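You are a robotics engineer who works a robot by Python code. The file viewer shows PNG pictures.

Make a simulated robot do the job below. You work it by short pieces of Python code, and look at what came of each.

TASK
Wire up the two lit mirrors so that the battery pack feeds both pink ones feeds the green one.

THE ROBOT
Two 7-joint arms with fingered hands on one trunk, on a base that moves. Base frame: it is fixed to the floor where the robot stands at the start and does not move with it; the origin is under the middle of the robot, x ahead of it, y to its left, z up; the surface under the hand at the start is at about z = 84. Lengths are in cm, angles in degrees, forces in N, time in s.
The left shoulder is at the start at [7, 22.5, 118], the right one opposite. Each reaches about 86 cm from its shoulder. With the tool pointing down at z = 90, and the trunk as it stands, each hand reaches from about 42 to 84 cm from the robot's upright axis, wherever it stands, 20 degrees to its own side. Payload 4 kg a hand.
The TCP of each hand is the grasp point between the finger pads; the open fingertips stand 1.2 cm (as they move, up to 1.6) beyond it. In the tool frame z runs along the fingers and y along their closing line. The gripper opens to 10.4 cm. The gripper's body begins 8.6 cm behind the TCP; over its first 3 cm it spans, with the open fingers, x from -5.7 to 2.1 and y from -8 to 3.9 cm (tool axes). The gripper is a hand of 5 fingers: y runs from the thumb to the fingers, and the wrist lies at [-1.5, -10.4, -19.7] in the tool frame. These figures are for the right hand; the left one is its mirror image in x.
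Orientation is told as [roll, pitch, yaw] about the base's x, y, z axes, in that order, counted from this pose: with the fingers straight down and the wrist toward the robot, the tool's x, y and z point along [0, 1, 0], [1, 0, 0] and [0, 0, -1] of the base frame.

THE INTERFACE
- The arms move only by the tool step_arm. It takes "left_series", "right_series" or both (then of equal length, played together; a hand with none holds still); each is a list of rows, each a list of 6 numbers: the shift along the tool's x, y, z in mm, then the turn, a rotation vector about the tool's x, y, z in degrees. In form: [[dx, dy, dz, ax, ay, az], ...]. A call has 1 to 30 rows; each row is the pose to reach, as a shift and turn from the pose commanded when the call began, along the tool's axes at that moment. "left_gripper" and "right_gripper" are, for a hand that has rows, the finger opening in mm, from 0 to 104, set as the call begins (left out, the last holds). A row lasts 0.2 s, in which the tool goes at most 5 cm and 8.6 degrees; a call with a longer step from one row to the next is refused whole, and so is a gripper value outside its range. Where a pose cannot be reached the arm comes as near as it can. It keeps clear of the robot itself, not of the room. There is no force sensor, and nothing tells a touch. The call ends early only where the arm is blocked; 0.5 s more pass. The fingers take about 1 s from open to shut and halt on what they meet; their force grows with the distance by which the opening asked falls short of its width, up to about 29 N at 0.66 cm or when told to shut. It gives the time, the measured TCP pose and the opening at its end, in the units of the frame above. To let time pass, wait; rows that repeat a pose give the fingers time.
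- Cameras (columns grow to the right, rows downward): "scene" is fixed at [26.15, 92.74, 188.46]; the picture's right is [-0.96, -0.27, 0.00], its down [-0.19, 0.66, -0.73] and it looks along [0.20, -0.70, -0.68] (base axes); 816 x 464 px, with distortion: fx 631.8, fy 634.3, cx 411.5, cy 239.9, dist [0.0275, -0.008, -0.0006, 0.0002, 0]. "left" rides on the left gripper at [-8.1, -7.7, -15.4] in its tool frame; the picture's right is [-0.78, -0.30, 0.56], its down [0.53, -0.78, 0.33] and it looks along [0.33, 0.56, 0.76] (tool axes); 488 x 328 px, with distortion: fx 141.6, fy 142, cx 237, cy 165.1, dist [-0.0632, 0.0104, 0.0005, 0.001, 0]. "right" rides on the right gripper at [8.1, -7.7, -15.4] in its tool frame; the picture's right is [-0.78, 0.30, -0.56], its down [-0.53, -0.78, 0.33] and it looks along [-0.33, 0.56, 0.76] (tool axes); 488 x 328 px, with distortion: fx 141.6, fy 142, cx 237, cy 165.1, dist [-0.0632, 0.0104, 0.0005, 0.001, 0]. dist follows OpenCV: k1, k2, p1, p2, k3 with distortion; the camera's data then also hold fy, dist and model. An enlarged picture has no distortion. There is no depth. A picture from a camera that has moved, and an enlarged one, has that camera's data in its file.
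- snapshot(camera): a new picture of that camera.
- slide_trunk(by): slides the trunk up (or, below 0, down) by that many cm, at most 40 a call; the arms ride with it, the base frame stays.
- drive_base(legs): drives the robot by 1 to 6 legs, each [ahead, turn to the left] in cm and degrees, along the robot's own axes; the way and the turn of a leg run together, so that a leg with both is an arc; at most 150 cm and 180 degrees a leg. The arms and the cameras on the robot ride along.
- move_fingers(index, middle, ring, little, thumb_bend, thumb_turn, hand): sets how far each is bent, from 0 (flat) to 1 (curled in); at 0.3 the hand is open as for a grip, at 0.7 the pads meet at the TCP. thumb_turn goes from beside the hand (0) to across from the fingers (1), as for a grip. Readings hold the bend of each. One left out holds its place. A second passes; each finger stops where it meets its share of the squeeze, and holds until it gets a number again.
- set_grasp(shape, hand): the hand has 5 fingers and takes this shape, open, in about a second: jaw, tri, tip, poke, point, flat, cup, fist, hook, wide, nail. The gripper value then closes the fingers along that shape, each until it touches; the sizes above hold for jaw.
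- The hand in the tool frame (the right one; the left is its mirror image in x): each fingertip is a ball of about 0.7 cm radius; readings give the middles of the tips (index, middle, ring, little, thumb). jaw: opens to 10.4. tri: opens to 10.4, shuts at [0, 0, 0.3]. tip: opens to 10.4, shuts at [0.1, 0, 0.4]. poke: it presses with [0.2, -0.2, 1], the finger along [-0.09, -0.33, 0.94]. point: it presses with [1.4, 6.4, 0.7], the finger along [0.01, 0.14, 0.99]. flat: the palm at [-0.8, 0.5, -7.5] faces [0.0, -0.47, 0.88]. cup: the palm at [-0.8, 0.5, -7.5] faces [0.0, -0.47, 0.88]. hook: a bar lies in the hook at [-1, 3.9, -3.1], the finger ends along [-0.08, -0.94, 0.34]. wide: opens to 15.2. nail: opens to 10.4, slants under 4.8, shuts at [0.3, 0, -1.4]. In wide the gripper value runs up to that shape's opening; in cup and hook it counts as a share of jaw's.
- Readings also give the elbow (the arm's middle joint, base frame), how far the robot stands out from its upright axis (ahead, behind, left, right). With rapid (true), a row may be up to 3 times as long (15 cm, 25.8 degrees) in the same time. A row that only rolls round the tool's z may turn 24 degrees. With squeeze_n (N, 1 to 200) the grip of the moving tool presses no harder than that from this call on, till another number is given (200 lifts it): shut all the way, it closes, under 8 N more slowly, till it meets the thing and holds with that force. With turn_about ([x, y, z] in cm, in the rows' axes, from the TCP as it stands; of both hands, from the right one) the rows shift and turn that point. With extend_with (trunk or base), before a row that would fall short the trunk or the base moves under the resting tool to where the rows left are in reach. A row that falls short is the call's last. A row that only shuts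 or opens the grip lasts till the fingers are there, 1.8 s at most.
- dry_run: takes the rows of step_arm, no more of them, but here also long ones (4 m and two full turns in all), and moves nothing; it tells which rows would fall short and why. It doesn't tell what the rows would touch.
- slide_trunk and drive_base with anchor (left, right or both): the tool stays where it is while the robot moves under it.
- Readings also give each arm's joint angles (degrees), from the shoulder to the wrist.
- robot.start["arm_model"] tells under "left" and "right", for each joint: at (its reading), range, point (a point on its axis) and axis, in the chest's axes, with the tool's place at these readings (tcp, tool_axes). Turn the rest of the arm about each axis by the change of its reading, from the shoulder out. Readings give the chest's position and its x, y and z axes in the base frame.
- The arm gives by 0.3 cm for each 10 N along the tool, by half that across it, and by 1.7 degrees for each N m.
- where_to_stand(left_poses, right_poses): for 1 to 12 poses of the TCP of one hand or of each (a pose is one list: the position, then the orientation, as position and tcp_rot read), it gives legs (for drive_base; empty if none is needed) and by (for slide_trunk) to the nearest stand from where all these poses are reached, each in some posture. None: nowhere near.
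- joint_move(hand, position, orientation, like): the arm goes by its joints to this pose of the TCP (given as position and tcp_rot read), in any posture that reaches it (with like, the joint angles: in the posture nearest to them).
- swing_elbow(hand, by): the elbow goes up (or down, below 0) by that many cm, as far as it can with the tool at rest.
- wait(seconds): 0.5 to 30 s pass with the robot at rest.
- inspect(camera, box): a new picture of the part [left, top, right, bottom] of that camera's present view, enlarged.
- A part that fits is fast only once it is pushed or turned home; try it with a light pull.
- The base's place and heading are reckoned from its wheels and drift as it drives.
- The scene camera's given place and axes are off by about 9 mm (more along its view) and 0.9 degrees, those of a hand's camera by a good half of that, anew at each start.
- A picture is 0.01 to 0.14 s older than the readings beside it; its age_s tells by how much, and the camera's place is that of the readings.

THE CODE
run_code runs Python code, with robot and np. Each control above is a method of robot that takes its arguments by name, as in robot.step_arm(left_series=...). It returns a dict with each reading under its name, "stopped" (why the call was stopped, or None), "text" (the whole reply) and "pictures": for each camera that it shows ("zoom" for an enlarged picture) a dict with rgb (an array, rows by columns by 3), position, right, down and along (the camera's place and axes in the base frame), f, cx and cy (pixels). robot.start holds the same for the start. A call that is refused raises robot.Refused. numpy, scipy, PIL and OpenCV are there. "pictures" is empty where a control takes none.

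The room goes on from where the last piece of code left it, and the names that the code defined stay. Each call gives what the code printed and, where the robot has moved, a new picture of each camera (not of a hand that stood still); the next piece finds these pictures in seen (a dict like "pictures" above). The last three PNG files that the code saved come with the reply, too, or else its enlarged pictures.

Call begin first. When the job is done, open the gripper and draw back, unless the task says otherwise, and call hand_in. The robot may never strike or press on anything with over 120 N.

Request:
begin()

```text
The code runs in /workdir/runs/start0.
clock: 0.0
left_position: [53.14, 12.96, 118.0]
left_tcp_rot: [-0.1, 0.0, 0.0]
left_opening: 10.35
left_shape: jaw
left_bend: [0.3, 0.3, 0.3, 0.3, 0.3, 0.97]
left_fingertips: [[-0.61, 5.83, 0.22], [1.1, 5.95, 0.44], [2.8, 6.02, -0.06], [4.31, 5.62, -1.87], [0.01, -5.9, 0.17]]
left_joint angles: [87.0, 29.3, -48.0, 106.2, 59.5, -115.2, 57.0]
left_elbow: [36.55, 37.57, 117.89]
right_position: [52.15, -29.44, 122.69]
right_tcp_rot: [0.0, 0.0, 0.1]
right_opening: 10.33
right_shape: jaw
right_bend: [0.3, 0.3, 0.3, 0.3, 0.3, 0.97]
right_fingertips: [[0.58, 5.73, 0.29], [-1.06, 5.89, 0.39], [-2.77, 5.9, -0.07], [-4.27, 5.67, -1.92], [0.01, -5.86, 0.22]]
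right_joint angles: [90.9, 51.8, -43.2, 102.4, -108.5, 110.2, -141.7]
right_elbow: [28.15, -47.23, 119.72]
trunk travel left (down, up): [-67.5, 26.5]
robot x, y, heading: [-0.15, -0.0, 0.3]
stands out: [60.8, 27.0, 45.0, 55.7]
chest position: [-0.06, 0.04, 118.0]
chest axes: [[1.0, 0.0, -0.0002], [0.0, 1.0, 0.0001], [0.0002, -0.0001, 1.0]]
at 0 s; pictures: scene, right, left
```

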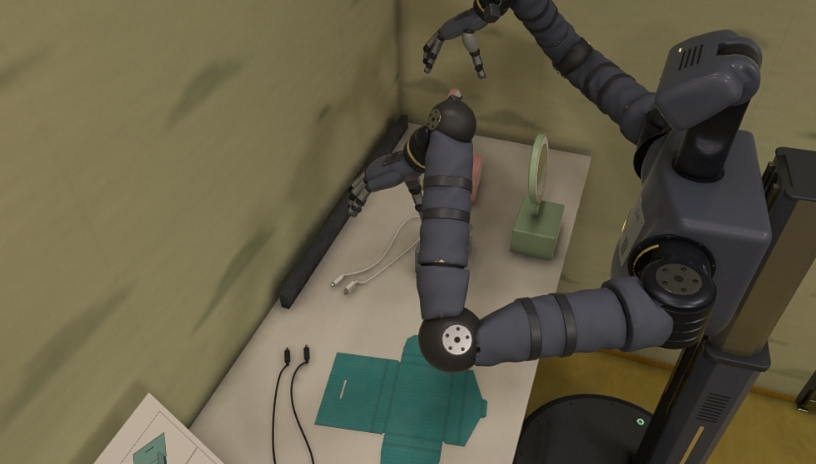

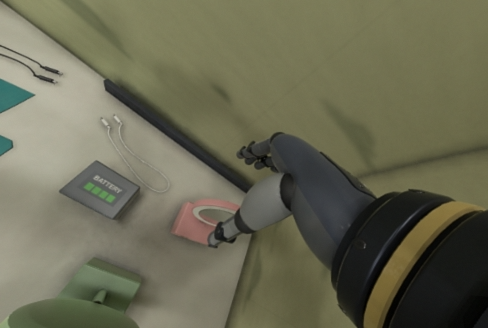

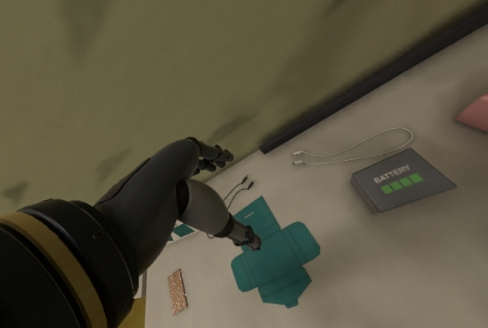

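```python
print(robot.start.keys())
print(robot.start['text'] if 'text' in robot.start else '')
print(robot.start['arm_model'])
r=robot.inspect(camera='scene',box=[300,100,620,330])
r=robot.inspect(camera='right',box=[0,130,260,328])
r=robot.inspect(camera='left',box=[260,80,488,240])
```

```text
dict_keys(['stopped', 'text', 'clock', 'left_position', 'left_tcp_rot', 'left_opening', 'left_shape', 'left_bend', 'left_fingertips', 'left_joint angles', 'left_elbow', 'right_position', 'right_tcp_rot', 'right_opening', 'right_shape', 'right_bend', 'right_fingertips', 'right_joint angles', 'right_elbow', 'trunk travel left (down, up)', 'robot x, y, heading', 'stands out', 'chest position', 'chest axes', 'pictures', 'arm_model'])
clock: 0.0
left_position: [53.14, 12.96, 118.0]
left_tcp_rot: [-0.1, 0.0, 0.0]
left_opening: 10.35
left_shape: jaw
left_bend: [0.3, 0.3, 0.3, 0.3, 0.3, 0.97]
left_fingertips: [[-0.61, 5.83, 0.22], [1.1, 5.95, 0.44], [2.8, 6.02, -0.06], [4.31, 5.62, -1.87], [0.01, -5.9, 0.17]]
left_joint angles: [87.0, 29.3, -48.0, 106.2, 59.5, -115.2, 57.0]
left_elbow: [36.55, 37.57, 117.89]
right_position: [52.15, -29.44, 122.69]
right_tcp_rot: [0.0, 0.0, 0.1]
right_opening: 10.33
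right_shape: jaw
right_bend: [0.3, 0.3, 0.3, 0.3, 0.3, 0.97]
right_fingertips: [[0.58, 5.73, 0.29], [-1.06, 5.89, 0.39], [-2.77, 5.9, -0.07], [-4.27, 5.67, -1.92], [0.01, -5.86, 0.22]]
right_joint angles: [90.9, 51.8, -43.2, 102.4, -108.5, 110.2, -141.7]
right_elbow: [28.15, -47.23, 119.72]
trunk travel left (down, up): [-67.5, 26.5]
robot x, y, heading: [-0.15, -0.0, 0.3]
stands out: [60.8, 27.0, 45.0, 55.7]
chest position: [-0.06, 0.04, 118.0]
chest axes: [[1.0, 0.0, -0.0002], [0.0, 1.0, 0.0001], [0.0002, -0.0001, 1.0]]
{'left': {'at': [87.02, 29.3, -47.96, 106.24, 59.47, -115.17, 56.95], 'range': [[-66.0, 170.0], [-23.0, 147.0], [-147.0, 147.0], [2.0, 144.0], [-164.0, 164.0], [-115.0, 115.0], [-172.0, 172.0]], 'point': [[6.98, 15.51, 0.01], [6.98, 22.51, 0.01], [15.6, 27.35, -0.44], [36.51, 37.36, -0.18], [39.78, 30.41, 6.41], [42.69, 14.42, 19.83], [46.0, 14.42, 15.44]], 'axis': [[0.0, -1.0, 0.0001], [0.0517, 0.0001, 0.9987], [-0.8709, -0.4893, 0.0451], [0.2888, -0.5841, -0.7586], [-0.1382, 0.7586, -0.6367], [-0.6693, -0.5454, -0.5046], [-0.602, 0.0, 0.7985]], 'slides': [False, False, False, False, False, False, False], 'tcp': [53.14, 12.92, 0.11], 'tool_axes': [[-0.0001, 1.0, 0.0], [1.0, 0.0001, 0.0002], [0.0002, 0.0, -1.0]]}, 'right': {'at': [90.89, 51.76, -43.16, 102.37, -108.51, 110.16, -141.71], 'range': [[-66.0, 170.0], [-23.0, 147.0], [-147.0, 147.0], [2.0, 144.0], [-164.0, 164.0], [-115.0, 115.0], [-172.0, 172.0]], 'point': [[6.98, -15.49, 0.01], [6.98, -22.49, 0.01], [13.1, -30.27, 0.11], [28.45, -47.56, 1.81], [33.67, -43.14, 9.27], [41.7, -30.88, 24.42], [45.01, -30.88, 20.02]], 'axis': [[0.0, -1.0, 0.0001], [0.0157, -0.0001, -0.9999], [0.6189, -0.7854, 0.0097], [-0.5835, -0.4515, 0.675], [0.381, 0.5819, 0.7185], [-0.4948, 0.7848, -0.3732], [0.6019, -0.0002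, -0.7986]], 'slides': [False, False, False, False, False, False, False], 'tcp': [52.14, -29.38, 4.69], 'tool_axes': [[0.0, 1.0, -0.0003], [1.0, 0.0, 0.0001], [0.0001, -0.0003, -1.0]]}}
at 0 s; pictures: 002_zoom.png, 003_zoom.png, 004_zoom.png
```

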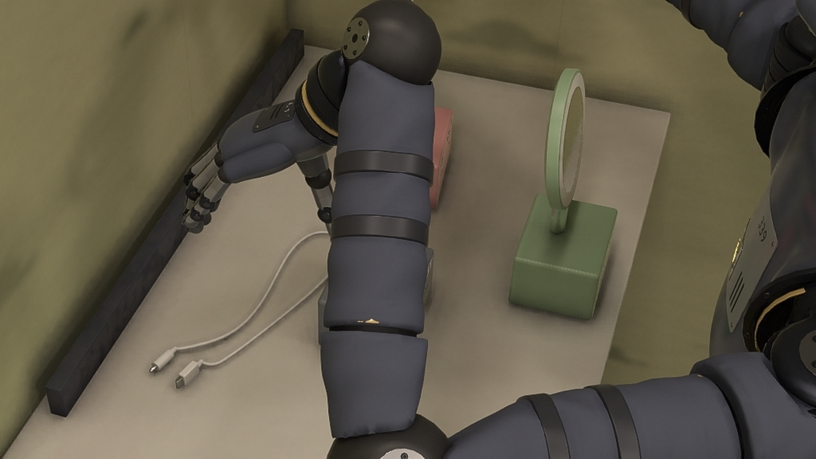

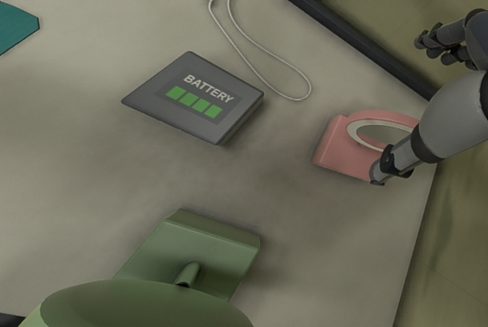

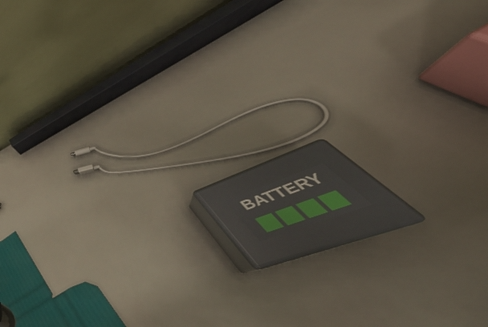

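```python
import numpy as np, cv2
from scipy.spatial.transform import Rotation as Rot
from PIL import Image
R0=np.array([[0,1,0],[1,0,0],[0,0,-1.]]).T
def rpy2R(r): return Rot.from_euler('xyz',r,degrees=True).as_matrix()@R0
def R2rpy(R): return Rot.from_matrix(R@R0.T).as_euler('xyz',degrees=True)
S={'r':robot.start}
def upd(r):
    S['r']=r
    return r
def pose(h):
    r=S['r']; return np.array(r[h+'_position'],float), rpy2R(r[h+'_tcp_rot'])
for k,p in robot.start['pictures'].items():
    print(k,{a:(b if a!='rgb' else b.shape) for a,b in p.items()})
r=robot.inspect(camera='scene',box=[300,100,620,330])
print({a:(b if a!='rgb' else b.shape) for a,b in r['pictures']['zoom'].items()})
print(r.keys())
print(r['text'])
```

```text
scene {'position': array([ 26.15,  92.74, 188.46]), 'right': array([-0.9626, -0.2708,  0.    ]), 'down': array([-0.1852,  0.6583, -0.7297]), 'along': array([ 0.1976, -0.7024, -0.6838]), 'f': 631.8, 'cx': 411.5, 'cy': 239.9, 'fy': 634.3, 'dist': array([ 0.0275, -0.008 , -0.0006,  0.0002,  0.    ]), 'model': 'radial', 'age_s': 0.09, 'rgb': (464, 816, 3)}
right {'position': array([ 44.57, -21.28, 138.19]), 'right': array([ 0.2956, -0.7761,  0.557 ]), 'down': array([-0.7774, -0.5342, -0.3318]), 'along': array([ 0.5552, -0.3349, -0.7613]), 'f': 141.6, 'cx': 237.0, 'cy': 165.1, 'fy': 142.0, 'dist': array([-0.0632,  0.0104,  0.0005,  0.001 ,  0.    ]), 'model': 'radial', 'age_s': 0.096, 'rgb': (328, 488, 3)}
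left {'position': array([ 45.46,   4.57, 133.57]), 'right': array([-0.296 , -0.7757, -0.5573]), 'down': array([-0.7757,  0.5357, -0.3336]), 'along': array([ 0.5574,  0.3335, -0.7603]), 'f': 141.6, 'cx': 237.0, 'cy': 165.1, 'fy': 142.0, 'dist': array([-0.0632,  0.0104,  0.0005,  0.001 ,  0.    ]), 'model': 'radial', 'age_s': 0.093, 'rgb': (328, 488, 3)}
{'position': array([ 26.15,  92.74, 188.46]), 'right': array([-0.9626, -0.2708,  0.    ]), 'down': array([-0.1852,  0.6583, -0.7297]), 'along': array([ 0.1976, -0.7024, -0.6838]), 'f': 1267.6, 'cx': 311.2, 'cy': 279.0, 'age_s': 0.09, 'rgb': (459, 816, 3)}
dict_keys(['stopped', 'text', '2.01 times; it has an f, cx and cy of its own', 'pictures'])
2.01 times; it has an f, cx and cy of its own
at 0 s; pictures: 005_zoom.png
```

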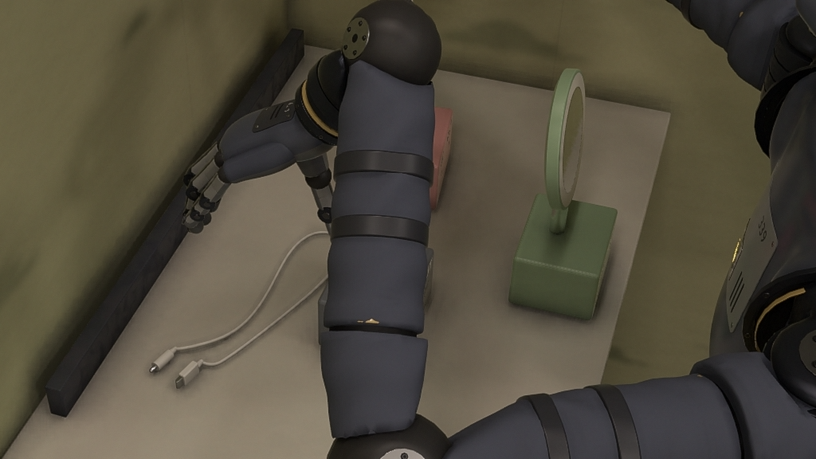

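```python
def ray(p,uv):
    u,v=uv
    if 'dist' in p and p.get('dist') is not None:
        K=np.array([[p['f'],0,p['cx']],[0,p.get('fy',p['f']),p['cy']],[0,0,1]])
        x,y=cv2.undistortPointsIter(np.array([[[u,v]]],float),K,np.array(p['dist'],float),None,None,(3,100,1e-9))[0,0]
    else:
        x=(u-p['cx'])/p['f']; y=(v-p['cy'])/p.get('fy',p['f'])
    d=x*p['right']+y*p['down']+p['along']
    return np.array(p['position'],float),d/np.linalg.norm(d)
def onz(p,uv,z=84):
    o,d=ray(p,uv); return o+d*(z-o[2])/d[2]
def onplane(p,uv,P,n):
    o,d=ray(p,uv); return o+d*np.dot(np.array(P)-o,n)/np.dot(d,n)
def proj(p,X):
    X=np.atleast_2d(np.array(X,float))-p['position']
    c=np.stack([X@p['right'],X@p['down'],X@p['along']],1)
    K=np.array([[p['f'],0,p['cx']],[0,p.get('fy',p['f']),p['cy']],[0,0,1]])
    d=np.array(p['dist'],float) if p.get('dist') is not None else np.zeros(5)
    return cv2.projectPoints(c,np.zeros(3),np.zeros(3),K,d)[0][:,0]
def tri(obs):
    A=np.zeros((3,3));b=np.zeros(3);rs=[]
    for p,uv in obs:
        o,d=ray(p,uv);M=np.eye(3)-np.outer(d,d);A+=M;b+=M@o;rs.append((o,M))
    X=np.linalg.solve(A,b)
    return X,[round(float(np.linalg.norm(M@(X-o))),2) for o,M in rs]
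np.set_printoptions(precision=2,suppress=True,linewidth=160)
P=robot.start['pictures']
sc=P['scene']
for n,uv in dict(w1=(337,281),w2=(351,288),b1=(287,356),b2=(306,354),tabFR=(590,156),tabBR=(408,123),tabF=(514,463),tabB=(192,426),green1=(511,250),green2=(552,259),bar=(285,307)).items():
    print(n,onz(sc,uv))
print(tri([(sc,(337,281)),(P['right'],(117,119)),(P['left'],(298,153))]))
print(tri([(sc,(351,288)),(P['right'],(104,122)),(P['left'],(298,162))]))
for uv in [(58,192),(96,161),(140,186),(116,217)]: print('bat',onz(P['right'],uv,87))
for uv in [(171,232),(186,202),(216,246)]: print('pink',onz(P['right'],uv,84))
for uv in [(95,258),(141,277)]: print('green',onz(P['right'],uv,84))
```

```text
w1 [68.88  3.03 84.  ]
w2 [65.12  4.19 84.  ]
b1 [71.29 25.14 84.  ]
b2 [67.79 23.65 84.  ]
tabFR [ 17.41 -61.12  84.  ]
tabBR [ 71.21 -63.54  84.  ]
tabF [23.6  35.44 84.  ]
tabB [81.63 44.24 84.  ]
green1 [ 32.63 -17.59  84.  ]
green2 [ 22.93 -17.19  84.  ]
bar [77.02 13.3  84.  ]
(array([69.56,  3.03, 85.23]), [1.23, 0.89, 1.04])
(array([66.  ,  4.63, 85.75]), [1.51, 0.81, 1.15])
bat [44.09 -1.13 87.  ]
bat [54.72 -2.01 87.  ]
bat [ 54.25 -15.62  87.  ]
bat [ 44.16 -15.39  87.  ]
pink [ 46.25 -31.36  84.  ]
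pink [ 57.07 -31.18  84.  ]
pink [ 47.59 -48.81  84.  ]
green [ 33.81 -16.81  84.  ]
green [ 32.86 -29.59  84.  ]
at 0 s; pictures: none, as the robot has not moved
```

```python
CMD={}
def cmdpose(h):
    return CMD.get(h) or pose(h)
def rows_to(h,targets,step=4.0,astep=7.0,start=None):
    p0,Ra=start if start is not None else cmdpose(h)
    rows=[];pp,RR=p0,Ra
    for (p,R) in targets:
        p=np.array(p,float)
        rv=Rot.from_matrix(RR.T@R).as_rotvec()
        n=max(1,int(np.ceil(max(np.linalg.norm(p-pp)/step,np.degrees(np.linalg.norm(rv))/astep)-1e-9)))
        for i in range(1,n+1):
            pi=pp+(p-pp)*i/n; Ri=RR@Rot.from_rotvec(rv*i/n).as_matrix()
            rows.append((pi,Ri))
        pp,RR=p,R
    return rows
def rel(rows,st):
    p0,Ra=st
    return [list(map(float,np.r_[Ra.T@(p-p0)*10,Rot.from_matrix(Ra.T@R).as_rotvec(degrees=True)])) for p,R in rows]
def asR(r):
    r=np.array(r,float)
    return r if r.shape==(3,3) else rpy2R(r)
def dry(h,p,r):
    st=cmdpose(h)
    rows=rows_to(h,[(p,asR(r))],step=8,astep=12)
    x=robot.dry_run(**{h+'_series':rel(rows,st)})
    return x['text']
def show(h):
    r=S['r']; print(h,r[h+'_position'],r[h+'_tcp_rot'],'open',r[h+'_opening'],'J',r[h+'_joint angles'],'el',r[h+'_elbow'],'t',r['clock'],'stop',r['stopped'])
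def mv(h,p=None,r=None,grip=None,step=4.0,astep=7.0,via=(),hold=0,quiet=False,**kw):
    st=cmdpose(h)
    p=st[0] if p is None else np.array(p,float); R=st[1] if r is None else asR(r)
    tg=[(np.array(a,float),asR(b)) for a,b in via]+[(p,R)]
    rows=rows_to(h,tg,step,astep)+[(p,R)]*hold
    while rows:
        ch,rows=rows[:30],rows[30:]
        a={h+'_series':rel(ch,cmdpose(h))}
        if grip is not None: a[h+'_gripper']=grip
        x=upd(robot.step_arm(**a,**kw))
        pm,Rm=pose(h)
        err=np.linalg.norm(pm-ch[-1][0]); aerr=np.degrees(Rot.from_matrix(Rm.T@ch[-1][1]).magnitude())
        if x['stopped'] or err>1.5 or aerr>5:
            CMD[h]=None
            print('!! stopped',x['stopped'],'err',err,aerr); print(x['text'][:600]); break
        CMD[h]=ch[-1]
    if not quiet: show(h)
    return x
print(dry('left',[50,25,108],[0,0,0]))
print(dry('left',[45,45,125],[0,0,30]))
print(dry('right',[45,-20,112],[0,0,0]))
```

```text
every row is in reach
left fingertips at the last pose, as now bent (base frame): [[55.8, 24.4, 107.8], [55.9, 26.1, 107.7], [56.0, 27.8, 108.1], [55.7, 29.3, 110.0], [44.1, 25.0, 107.9]]
every row is in reach
left fingertips at the last pose, as now bent (base frame): [[50.3, 47.3, 124.9], [49.6, 48.9, 124.8], [48.8, 50.4, 125.2], [47.8, 51.5, 127.1], [39.9, 42.0, 124.9]]
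every row is in reach
right fingertips at the last pose, as now bent (base frame): [[50.8, -19.3, 111.7], [50.9, -21.0, 111.6], [50.9, -22.7, 112.0], [50.7, -24.2, 113.9], [39.1, -19.9, 111.8]]
at 0 s; pictures: scene
```

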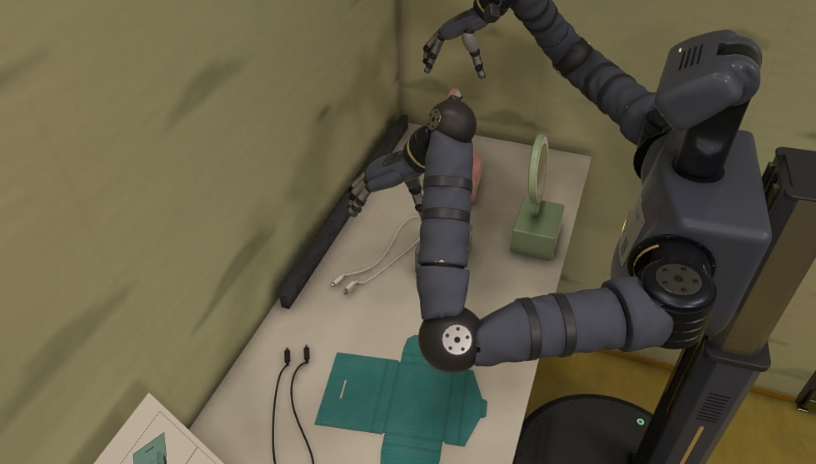

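```python
x=mv('left',[45,45,112],[0,0,20])
r=robot.inspect(camera='scene',box=[380,80,600,300])
```

```text
left [45.15, 45.02, 112.25] [0.3, 0.1, 20.0] open 10.37 J [82.0, 88.5, -54.9, 116.6, 74.9, -89.0, 45.0] el [9.54, 55.04, 119.04] t 2.5 stop None
at 2 s; pictures: scene, left, 011_zoom.png
```

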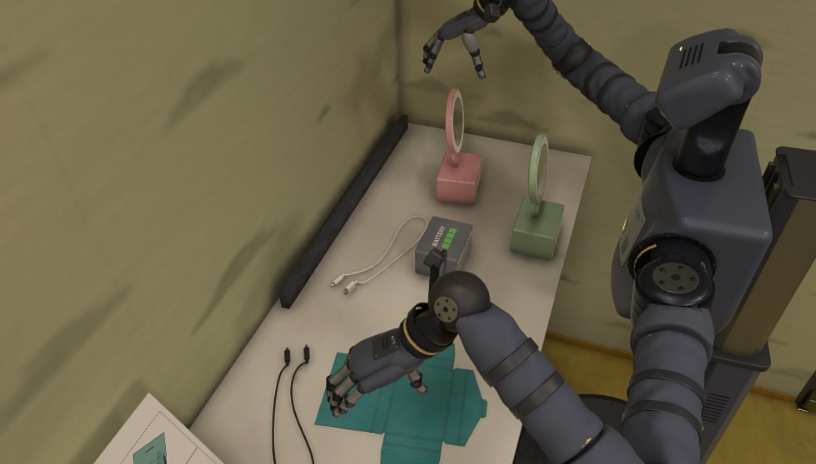

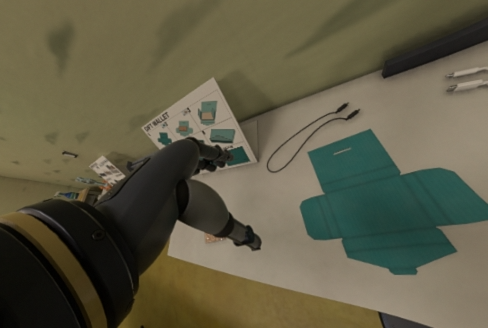

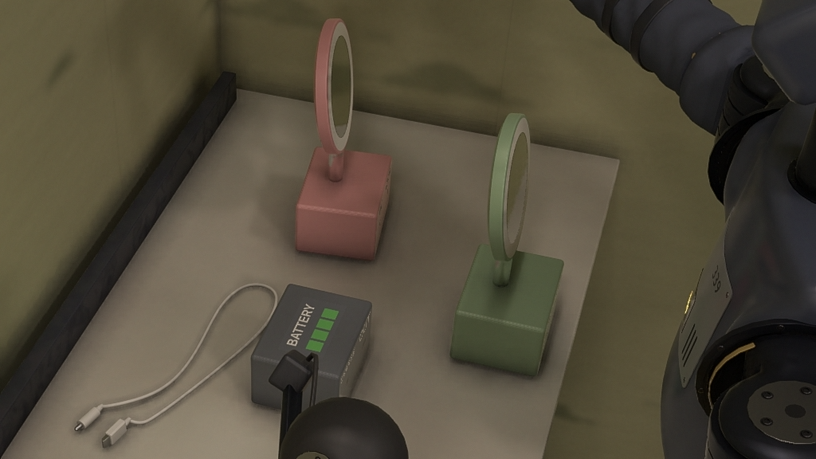

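```python
sc=seen['scene']
for uv in [(805,405),(760,400),(815,463),(600,390),(600,370),(560,415),(655,425)]: print(uv,onz(sc,uv,0))
r=robot.inspect(camera='scene',box=[560,300,816,464])
r=robot.inspect(camera='scene',box=[260,250,396,380])
r=robot.inspect(camera='scene',box=[410,140,546,290])
```

```text
(805, 405) [-69.66 -58.46   0.  ]
(760, 400) [-55.42 -56.37   0.  ]
(815, 463) [-69.17 -36.75   0.  ]
(600, 390) [ -2.96 -45.45   0.  ]
(600, 370) [ -2.47 -53.93   0.  ]
(560, 415) [  9.35 -31.81   0.  ]
(655, 425) [-21.19 -36.68   0.  ]
at 2 s; pictures: 013_zoom.png, 014_zoom.png, 015_zoom.png
```

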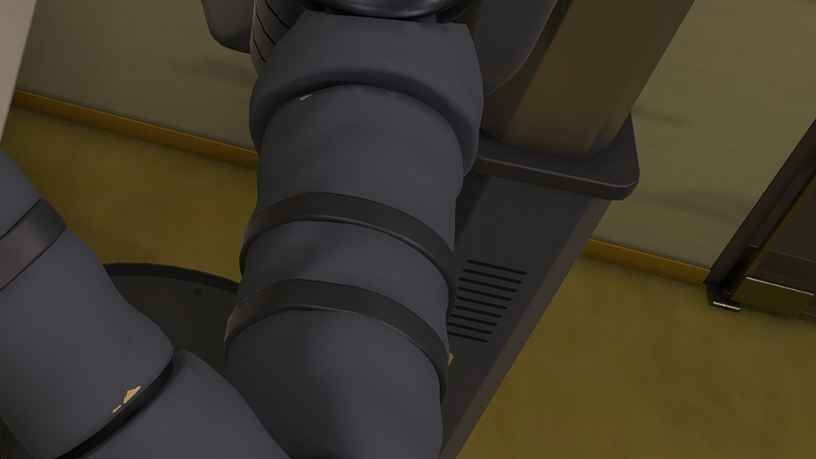

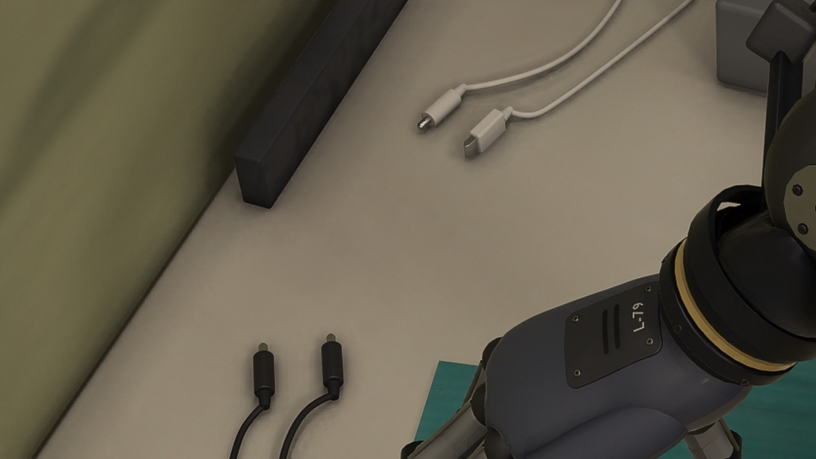

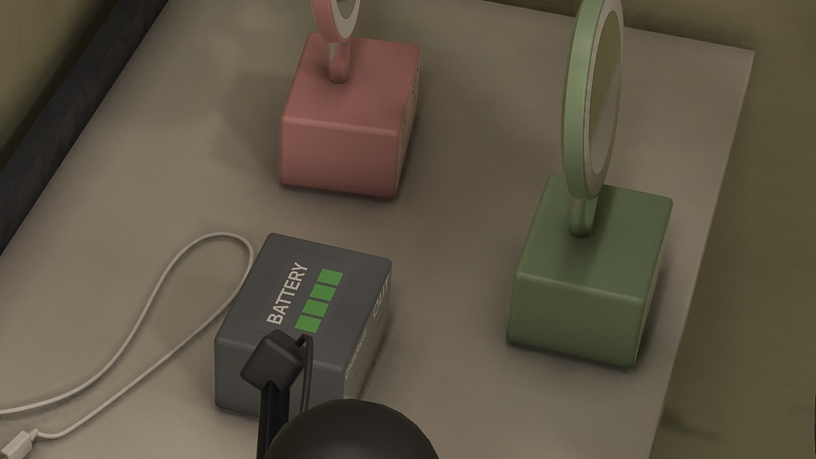

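```python
print('green top',onplane(sc,(541,134),[0,-23,0],[0,1,0]))
print('pink top',onplane(sc,(455,89),[0,-38,0],[0,1,0]))
for n,uv in dict(p1=(437,200),p2=(475,204),g1=(511,251),g2=(552,259),b1=(416,270)).items(): print(n,onz(sc,uv,84))
print(onplane(sc,(438,177),onz(sc,(437,200),84),[0,1,0]),onplane(sc,(513,229),onz(sc,(511,251),84),[0,1,0]),onplane(sc,(416,249),onz(sc,(416,270),84),[0,1,0]))
```

```text
green top [ 30.36 -23.   113.44]
pink top [ 52.29 -38.   112.37]
p1 [ 54.05 -30.85  84.  ]
p2 [ 44.26 -31.93  84.  ]
g1 [ 32.58 -17.26  84.  ]
g2 [ 22.93 -17.19  84.  ]
b1 [52.61 -5.13 84.  ]
[ 54.01 -30.85  91.45] [ 32.87 -17.26  90.94] [52.64 -5.13 90.68]
at 2 s; pictures: none, as the robot has not moved
```

```python
x=upd(robot.drive_base(legs=[[-22,0]])); CMD.clear(); print(x['text'])
```

```text
clock: 4.5
left_position: [22.78, 45.0, 112.58]
left_tcp_rot: [0.2, 0.0, 20.0]
left_opening: 10.37
left_shape: jaw
left_bend: [0.3, 0.3, 0.3, 0.3, 0.3, 0.97]
left_fingertips: [[-0.61, 5.83, 0.22], [1.1, 5.95, 0.44], [2.8, 6.02, -0.06], [4.31, 5.62, -1.87], [0.01, -5.9, 0.17]]
left_joint angles: [82.1, 88.4, -54.8, 116.6, 74.8, -89.1, 44.9]
left_elbow: [-12.52, 55.48, 119.01]
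right_position: [29.65, -29.32, 122.75]
right_tcp_rot: [0.0, -0.1, 0.1]
right_opening: 10.33
right_shape: jaw
right_bend: [0.3, 0.3, 0.3, 0.3, 0.3, 0.97]
right_fingertips: [[0.58, 5.73, 0.29], [-1.06, 5.89, 0.39], [-2.77, 5.9, -0.07], [-4.27, 5.67, -1.92], [0.01, -5.86, 0.22]]
right_joint angles: [90.0, 51.6, -42.3, 102.7, -109.0, 110.4, -141.8]
right_elbow: [6.34, -47.6, 119.81]
trunk travel left (down, up): [-67.7, 26.3]
robot x, y, heading: [-22.3, 0.36, -0.3]
stands out: [59.6, 27.0, 62.0, 55.6]
chest position: [-22.33, 0.16, 118.29]
chest axes: [[1.0, -0.0002, 0.0013], [0.0002, 1.0, -0.0001], [-0.0013, 0.0001, 1.0]]
at 5 s; pictures: scene, right, left
```

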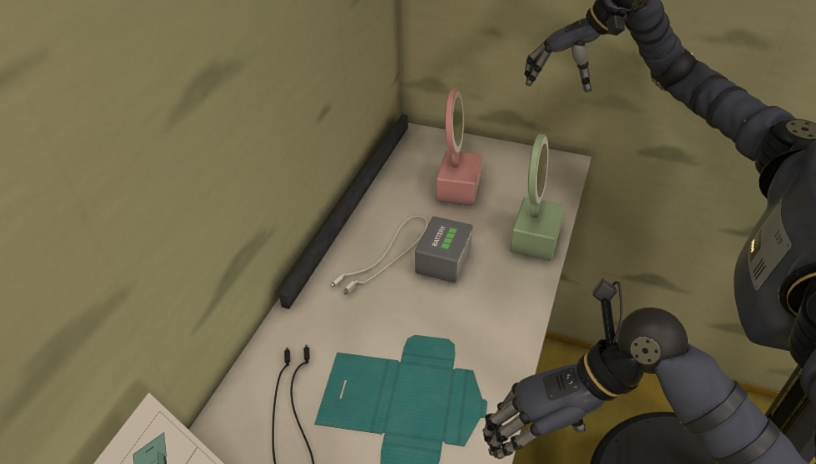

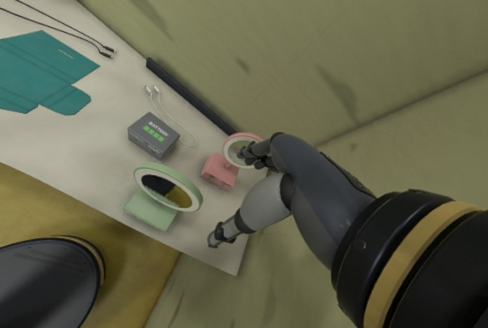

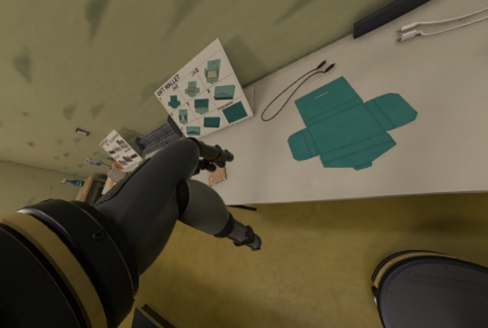

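```python
S0=seen['scene']
CAMT={'left':np.array([-8.1,-7.7,-15.4]),'right':np.array([8.1,-7.7,-15.4])}
def campos(h,p,r): 
    R=asR(r); return np.array(p)+R@CAMT[h], R@np.array([0.33 if h=='left' else -0.33,0.56,0.76]), np.array(p)+R@np.array([1.5 if h=='left' else -1.5,-10.4,-19.7])
for p,r in [([28,2,96],[0,-30,-30]),([26,-2,94],[0,-35,-35]),([25,0,95],[0,-30,-20])]:
    print(campos('left',p,r)); print(dry('left',p,r))
```

```text
(array([ 11.51,   2.17, 105.49]), array([ 0.91, -0.15, -0.38]), array([ 12.42,  12.73, 107.86]))
every row is in reach
left fingertips at the last pose, as now bent (base frame): [[32.2, -1.2, 98.5], [33.2, 0.3, 98.5], [33.9, 1.8, 98.9], [33.6, 3.7, 100.4], [23.7, 4.5, 92.8]]
(array([  8.95,   0.05, 102.2 ]), array([ 0.92, -0.24, -0.3 ]), array([ 10.63,  10.6 , 104.17]))
every row is in reach
left fingertips at the last pose, as now bent (base frame): [[29.7, -5.4, 97.0], [30.8, -4.0, 96.9], [31.6, -2.6, 97.3], [31.4, -0.6, 98.7], [22.1, 0.7, 90.3]]
(array([  8.73,  -2.7 , 104.49]), array([ 0.93,  0.01, -0.38]), array([  7.79,   7.86, 106.86]))
every row is in reach
left fingertips at the last pose, as now bent (base frame): [[29.7, -2.4, 97.5], [30.4, -0.8, 97.5], [30.9, 0.8, 97.9], [30.2, 2.6, 99.4], [20.3, 1.7, 91.8]]
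at 5 s; pictures: scene
```

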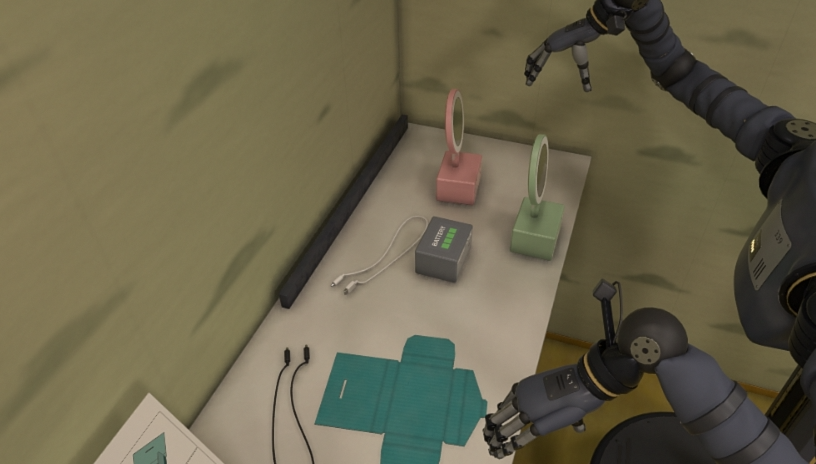

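```python
x=mv('left',[25,0,95],[0,-30,-20],via=[([25,15,104],[0,-25,-10])])
```

```text
!! stopped None err 22.3211043633598 17.050037967970912
clock: 6.5
left_position: [24.78, 19.68, 105.53]
left_tcp_rot: [-1.0, -21.0, -5.1]
left_opening: 10.37
left_shape: jaw
left_bend: [0.3, 0.3, 0.3, 0.3, 0.3, 0.97]
left_fingertips: [[-0.61, 5.83, 0.22], [1.1, 5.95, 0.44], [2.8, 6.02, -0.06], [4.31, 5.62, -1.87], [0.01, -5.9, 0.17]]
left_joint angles: [69.3, 65.8, -63.1, 144.0, 37.3, -79.9, 70.7]
left_elbow: [-1.01, 51.72, 114.1]
left hand out of reach, approached as far as the arm can: row 7 (row 7: joint 4 at its end (1 is at the shoulder); short by 1.0 cm and 1.0 degrees)
right_position: [29.76, -29.28, 122.7]
right_tcp_rot: [0.0, 0.0, 0.1]
ri
left [24.78, 19.68, 105.53] [-1.0, -21.0, -5.1] open 10.37 J [69.3, 65.8, -63.1, 144.0, 37.3, -79.9, 70.7] el [-1.01, 51.72, 114.1] t 6.5 stop None
at 6 s; pictures: scene, left
```

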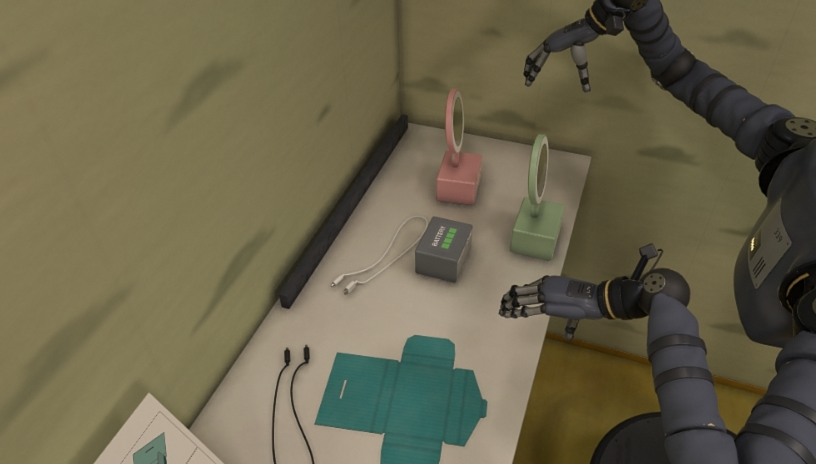

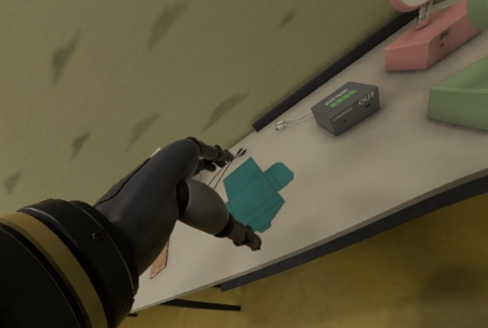

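```python
print(dry('left',[25,0,95],[0,-30,-20]))
x=mv('left',[25,0,95],[0,-30,-20])
```

```text
every row is in reach
left fingertips at the last pose, as now bent (base frame): [[29.7, -2.4, 97.3], [30.4, -0.8, 97.3], [30.9, 0.8, 97.7], [30.3, 2.7, 99.2], [20.3, 1.7, 91.6]]
left [25.05, 0.21, 94.62] [0.0, -29.9, -19.9] open 10.37 J [58.5, 32.8, -84.9, 132.1, -2.8, -80.8, 76.9] el [9.46, 38.79, 102.93] t 8.3 stop None
at 8 s; pictures: scene, left
```

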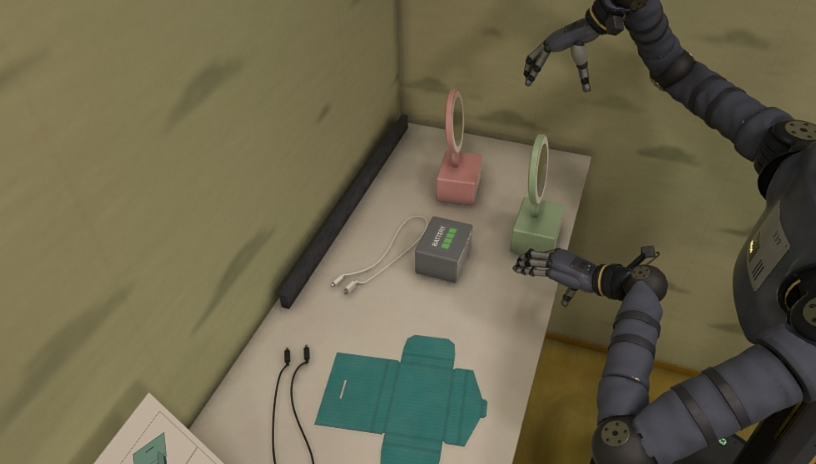

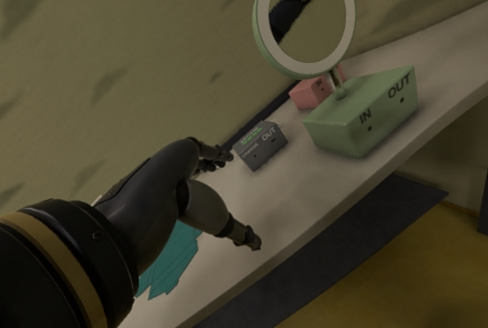

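```python
L1=seen['left']
zb1=robot.inspect(camera='left',box=[222,115,304,175])['pictures']['zoom']
zg1=robot.inspect(camera='left',box=[310,60,440,165])['pictures']['zoom']
zp1=robot.inspect(camera='left',box=[280,60,362,115])['pictures']['zoom']
```

```text
at 8 s; pictures: 027_zoom.png, 028_zoom.png, 029_zoom.png
```

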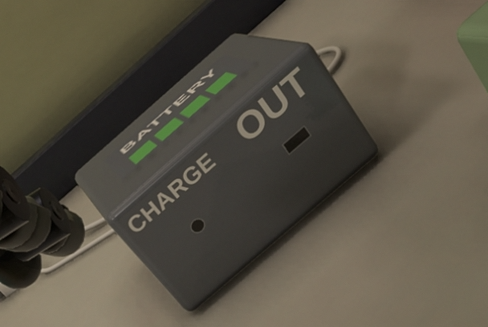

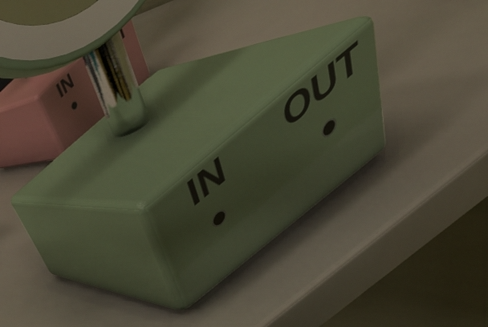

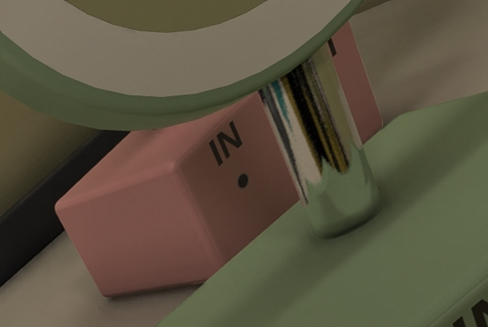

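```python
import time
x=mv('left',[30,5,102],[0,-10,-20])
for shp in ['tri','tip','nail']:
    x=upd(robot.set_grasp(shape=shp,hand='left')); print(shp,x['left_opening'],x['left_bend'],x['left_fingertips'])
    for g in (22,10):
        x=mv('left',grip=g,hold=4,quiet=True); print('  ',g,x['left_opening'],x['left_bend'],x['left_fingertips'])
    z=robot.inspect(camera='left',box=[150,110,300,260])
```

```text
left [30.32, 4.92, 101.87] [0.0, -9.6, -20.0] open 10.37 J [75.3, 36.0, -70.9, 120.4, 44.4, -81.0, 59.6] el [11.63, 40.52, 111.78] t 9.4 stop None
tri 10.19 [0.31, 0.3, 0.93, 0.92, 0.3, 0.97] [[-0.82, 5.83, 0.3], [0.92, 5.86, 0.42], [2.5, -0.71, -5.14], [3.6, -0.92, -5.5], [0.01, -5.9, 0.17]]
   22 2.32 [0.62, 0.61, 0.95, 0.96, 0.61, 1.0] [[-0.95, 1.88, 0.32], [0.83, 1.76, 0.46], [2.41, -0.69, -5.51], [3.7, -0.91, -6.18], [-0.03, -1.85, 0.3]]
   10 0.81 [0.66, 0.66, 0.95, 0.96, 0.67, 1.0] [[-0.88, 1.24, 0.32], [0.82, 1.16, 0.38], [2.41, -0.69, -5.51], [3.6, -0.8, -6.19], [-0.04, -1.31, 0.29]]
tip 9.32 [0.31, 0.91, 0.95, 0.96, 0.33, 0.98] [[-0.01, 5.8, 0.13], [0.81, -0.42, -4.35], [2.41, -0.69, -5.51], [3.6, -0.8, -6.19], [-0.03, -5.88, 0.2]]
   22 2.12 [0.61, 0.93, 0.95, 0.96, 0.63, 1.0] [[0.03, 1.77, 0.41], [0.91, -0.43, -4.71], [2.41, -0.69, -5.51], [3.71, -0.77, -6.22], [-0.01, -1.94, 0.3]]
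   10 0.97 [0.65, 0.93, 0.95, 0.96, 0.66, 1.0] [[-0.16, 1.18, 0.41], [0.91, -0.43, -4.71], [2.41, -0.69, -5.51], [3.6, -0.87, -6.15], [-0.03, -1.27, 0.33]]
nail 9.08 [0.31, 0.93, 0.95, 0.96, 0.35, 0.98] [[0.03, 5.89, 0.22], [0.91, -0.43, -4.71], [2.41, -0.69, -5.51], [3.6, -0.87, -6.15], [-0.01, -5.81, 0.22]]
   22 2.12 [0.72, 0.93, 0.95, 0.96, 0.5, 1.0] [[-0.28, 1.81, -1.32], [0.91, -0.43, -4.71], [2.41, -0.69, -5.51], [3.7, -0.86, -6.28], [-0.21, -1.95, -1.48]]
   10 0.92 [0.74, 0.93, 0.95, 0.96, 0.5, 1.0] [[-0.31, 1.16, -1.26], [0.91, -0.43, -4.71], [2.41, -0.69, -5.51], [3.7, -0.86, -6.28], [-0.28, -1.37, -1.45]]
at 25 s; pictures: scene, left, 034_zoom.png, 038_zoom.png, 042_zoom.png
```

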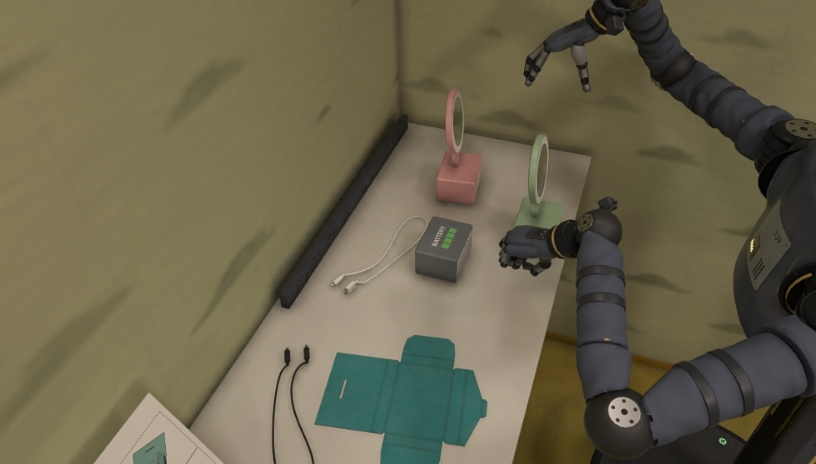

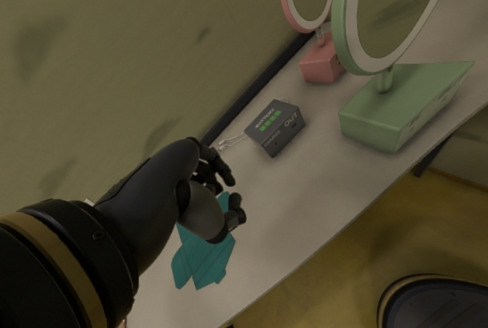

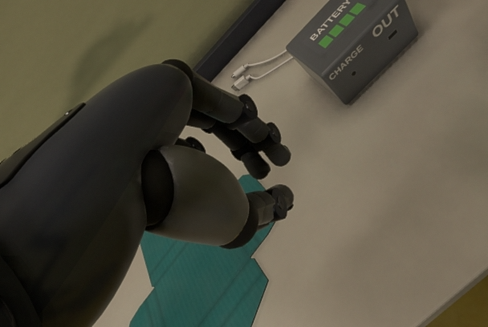

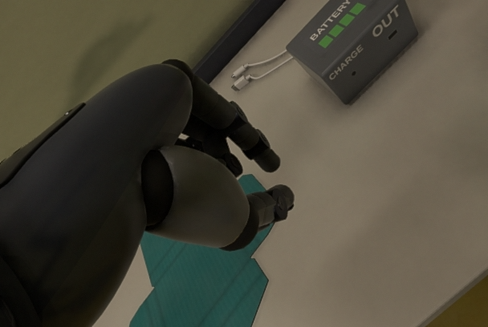

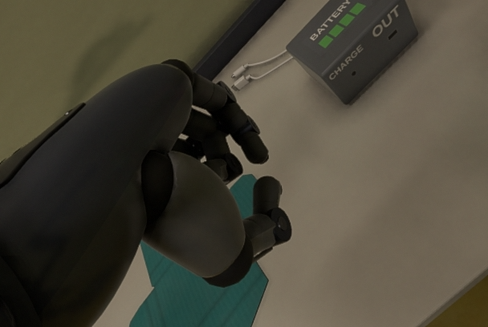

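```python
def plugR(h,yaw,t):
    d=np.array([np.cos(np.radians(yaw)),np.sin(np.radians(yaw)),0]); ez=np.array([0,0,1.]); t=np.radians(t)
    z=-ez*np.cos(t)+d*np.sin(t); x=d*np.cos(t)+ez*np.sin(t)
    if h=='right': x=-x
    return np.stack([x,np.cross(z,x),z],1)
for uv in [(566,333),(780,388)]: print('skirt',onz(S0,uv,0))
x=upd(robot.set_grasp(shape='tri',hand='right'))
x=mv('right',grip=12,hold=3)
Rr=plugR('right',0,25); print(R2rpy(Rr))
print(dry('right',[33,-40,122],Rr))
x=mv('right',[33,-36,122],plugR('right',-45,15))
print(x['stands out'])
```

```text
skirt [ 10.8  -67.43   0.  ]
skirt [-62.56 -63.38   0.  ]
right [29.85, -29.35, 122.7] [0.0, 0.0, 0.1] open 1.12 J [89.9, 51.6, -42.3, 102.7, -109.0, 110.4, -141.8] el [6.03, -47.43, 119.94] t 28.6 stop None
[-25.   0.  90.]
right hand would fall short: row 3, 4, 5, 6, 7, 8 (row 3: joint 7 at its end (1 is at the shoulder); short by 1.0 cm and 7.0 degrees; another posture of the arm reaches the last pose; with extend_with the robot looks for a place from which the rows are in reach)
right fingertips at the last pose, as now bent (base frame): [[32.4, -38.7, 121.2], [33.9, -38.7, 121.9], [32.9, -40.7, 128.1], [33.7, -40.8, 129.2], [33.1, -41.4, 121.7]]
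!! stopped None err 3.193023645386921 21.305157086143403
clock: 30.4
left_position: [30.3, 4.88, 101.88]
left_tcp_rot: [0.1, -9.8, -19.9]
left_opening: 0.92
left_shape: nail
left_bend: [0.74, 0.93, 0.95, 0.96, 0.5, 1.0]
left_fingertips: [[-0.31, 1.16, -1.26], [0.91, -0.43, -4.71], [2.41, -0.69, -5.51], [3.7, -0.86, -6.28], [-0.28, -1.37, -1.45]]
left_joint angles: [75.4, 36.0, -70.9, 120.5, 44.3, -81.1, 59.7]
left_elbow: [11.75, 40.27, 111.68]
right_position: [31.64, -33.13, 122.33]
right_tcp_rot: [-8.4, -1.5, 24.7]
right_opening: 1.12
right_shape: tri
right_bend: [0.65, 0.66, 0.95, 0.96, 0.66, 1.0]
right_fingertips: [[0.93, 1.33, 0.31], [-0.78, 1.2
right [31.64, -33.13, 122.33] [-8.4, -1.5, 24.7] open 1.12 J [109.3, 63.2, -71.9, 96.7, -90.9, 87.2, -172.5] el [0.29, -51.34, 124.32] t 30.4 stop None
[59.1, 27.0, 47.5, 58.3]
at 30 s; pictures: scene, right
```

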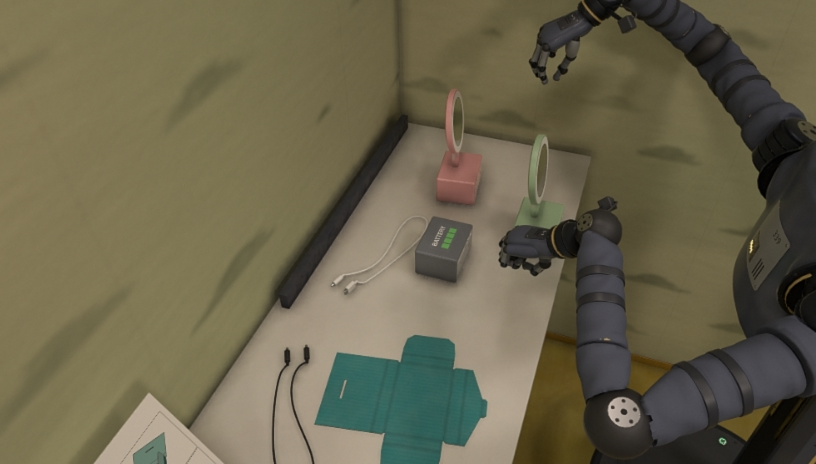

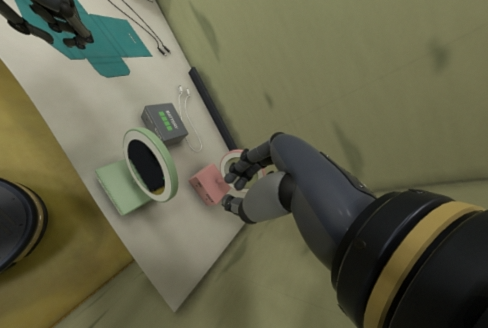

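```python
from scipy.optimize import least_squares
AM=robot.start['arm_model']
def chest(r=None):
    r=r or S['r']; return np.array(r['chest position'],float),np.array(r['chest axes'],float).T
def fk(h,q,ch=None):
    m=AM[h]; Rm=np.eye(3); t=np.zeros(3); pts=[]
    for i in range(7):
        a=np.array(m['axis'][i],float); a/=np.linalg.norm(a); p=np.array(m['point'][i],float)
        pts.append(Rm@p+t)
        Ri=Rot.from_rotvec(a*np.radians(q[i]-m['at'][i])).as_matrix()
        t=Rm@(p-Ri@p)+t; Rm=Rm@Ri
    c,Rc=ch or chest()
    return c+Rc@(Rm@np.array(m['tcp'])+t), Rc@Rm@np.array(m['tool_axes']).T, [c+Rc@p for p in pts]
for h in ('left','right'):
    p,R,pts=fk(h,S['r'][h+'_joint angles']); print(p,R2rpy(R),pts[3],pts[5]); show(h)
def ik(h,p,R,q0,ch=None,w=0.002):
    lo,hi=np.array(AM[h]['range']).T
    q0=np.clip(np.array(q0,float),lo+1e-3,hi-1e-3)
    def f(q):
        pp,RR,_=fk(h,q,ch)
        return np.r_[pp-p,Rot.from_matrix(RR.T@R).as_rotvec()*30,w*(q-q0)]
    s=least_squares(f,q0,bounds=(lo,hi))
    pp,RR,pts=fk(h,s.x,ch)
    return s.x,np.linalg.norm(s.fun[:6]),pts
def chat(x,y,hd,z): return np.array([x,y,z],float),Rot.from_euler('z',hd,degrees=True).as_matrix()
for q0 in ([90,50,-43,102,72,-110,38],[60,40,-60,100,0,-60,0],[60,40,-60,100,-100,60,-100],[60,40,-60,100,100,60,100]):
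  print('seed',q0)
  for (p,R,ch) in [([42,-41,87.5],plugR('right',0,25),chat(-15,5,0,118)),([21,-20,87.5],plugR('right',0,25),chat(-25,5,0,125)),([68,24,85],plugR('right',-90,25),chat(5,10,15,115)),([30,-15,130],rpy2R([0,-20,30]),chest())]:
    q,e,pts=ik('right',np.array(p,float),R,q0,ch); print(np.round(q),round(e,2),pts[3],pts[5])
```

```text
[ 30.4    4.94 101.87] [  0.08  -9.73 -19.93] [ 11.88  40.4  111.8 ] [ 18.09  10.97 119.55]
left [30.3, 4.88, 101.88] [0.1, -9.8, -19.9] open 0.92 J [75.4, 36.0, -70.9, 120.5, 44.3, -81.1, 59.7] el [11.75, 40.27, 111.68] t 30.4 stop None
[ 31.72 -33.04 122.32] [-8.54 -1.5  24.74] [  0.21 -51.05 124.21] [ 21.17 -36.32 141.77]
right [31.64, -33.13, 122.33] [-8.4, -1.5, 24.7] open 1.12 J [109.3, 63.2, -71.9, 96.7, -90.9, 87.2, -172.5] el [0.29, -51.34, 124.32] t 30.4 stop None
seed [90, 50, -43, 102, 72, -110, 38]
[  35.   54.  -16.   65.   94.  -84. -109.] 0.0 [  5.07 -43.83 102.92] [ 35.02 -51.44 106.02]
[ 32.  70. -57. 111.  90. -37. -74.] 0.0 [-10.25 -47.86 114.51] [ 14.02 -30.44 106.02]
[ 73.  -3. -84.  56.  30. -97.  64.] 0.0 [ 47.08   1.82 105.87] [ 57.55  30.97 103.51]
[ 91.  40. -36. 107.  75. -94.  28.] 0.0 [ 10.75 -42.79 120.44] [ 16.41 -24.58 144.96]
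seed [60, 40, -60, 100, 0, -60, 0]
[  34.   48.   -4.   65.   84.  -90. -109.] 0.0 [  6.01 -41.78 100.53] [ 35.02 -51.44 106.02]
[ 28.  69. -52. 111.  89. -39. -74.] 0.0 [-10.69 -47.65 113.64] [ 14.02 -30.44 106.02]
[  58.   -9.  -53.   56.   -5. -100.   47.] 0.0 [42.99  3.9  99.03] [ 57.55  30.97 103.51]
[  87.   35.  -28.  107.   69. -101.   26.] 0.0 [ 12.56 -40.38 118.49] [ 16.41 -24.58 144.96]
seed [60, 40, -60, 100, -100, 60, -100]
[  89.   49. -147.   35. -164.  -74. -150.] 6.07 [ 14.36 -41.73 115.94] [ 38.14 -56.08 102.02]
[ 101.   61. -147.  112. -164.   -3. -164.] 2.34 [ -1.13 -45.86 126.66] [ 13.03 -29.75 104.18]
[  81.   -3.  -98.   56. -135.   92. -110.] 0.0 [ 47.89   2.1  109.65] [ 57.56  30.97 103.52]
[ 100.   47.  -50.  107.  -99.   84. -150.] 0.0 [  7.89 -45.46 123.6 ] [ 16.41 -24.58 144.97]
seed [60, 40, -60, 100, 100, 60, 100]
[ 41.  71. -73.  59. 164. -56. 172.] 22.23 [  0.71 -48.08 109.04] [ 25.47 -56.74  92.4 ]
[-11.  67. -39. 120. 164.  10. 172.] 16.7 [-19.29 -47.38 110.96] [ -0.42 -27.69  96.1 ]
[ 36. -23.  -6.  83. 140.  88. 172.] 12.41 [32.81  7.72 91.57] [ 57.37  19.78 106.27]
[121.  53. -78. 107.  92. -69.  31.] 0.0 [  2.82 -47.77 129.39] [ 16.41 -24.58 144.96]
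at 30 s; pictures: none, as the robot has not moved
```

```python
x=mv('right',[30,-20,132],[0,-25,20])
q0=np.array(S['r']['right_joint angles'])
q1,e,_=ik('right',np.array([30,-18,132.]),rpy2R([0,-25,25]),[91,40,-36,107,75,-94,28]); print(q1,e)
for s in np.linspace(0,1,9):
    p,R,pts=fk('right',q0+(q1-q0)*s); print(p,pts[3],pts[5],p+R@CAMT['right'])
```

```text
right [29.9, -19.72, 131.88] [-0.1, -24.9, 20.1] open 1.12 J [115.0, 57.1, -66.8, 109.6, -98.0, 76.2, -142.5] el [1.99, -49.26, 126.69] t 31.8 stop None
[ 91.67  43.76 -33.82 108.28  72.07 -93.19  29.64] 5.656031723860085e-05
[ 30.   -19.55 131.84] [  2.07 -49.08 126.89] [ 13.8  -27.02 145.35] [ 14.57 -16.52 142.56]
[ 23.86  -8.14 137.7 ] [  3.12 -48.54 126.39] [ 13.8  -26.53 145.53] [ 12.2  -16.74 150.03]
[ 17.27  -4.21 148.26] [  4.14 -47.98 125.8 ] [ 13.82 -26.16 145.68] [ 13.62 -21.43 155.48]
[ 15.48  -7.94 158.97] [  5.12 -47.41 125.1 ] [ 13.85 -25.93 145.78] [ 18.71 -26.37 155.51]
[ 20.18 -15.34 164.56] [  6.07 -46.83 124.32] [ 13.9  -25.84 145.84] [ 23.65 -27.52 150.37]
[ 28.42 -21.24 162.3 ] [  6.97 -46.24 123.45] [ 13.99 -25.89 145.84] [ 24.61 -24.45 143.93]
[ 34.88 -22.75 153.42] [  7.81 -45.63 122.49] [ 14.12 -26.08 145.78] [ 21.33 -20.   140.35]
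[ 35.57 -20.62 141.94] [  8.59 -45.02 121.45] [ 14.29 -26.41 145.66] [ 16.92 -17.09 140.69]
[ 30. -18. 132.] [  9.3  -44.4  120.34] [ 14.5  -26.89 145.46] [ 14.35 -16.36 142.7 ]
at 32 s; pictures: scene, right
```

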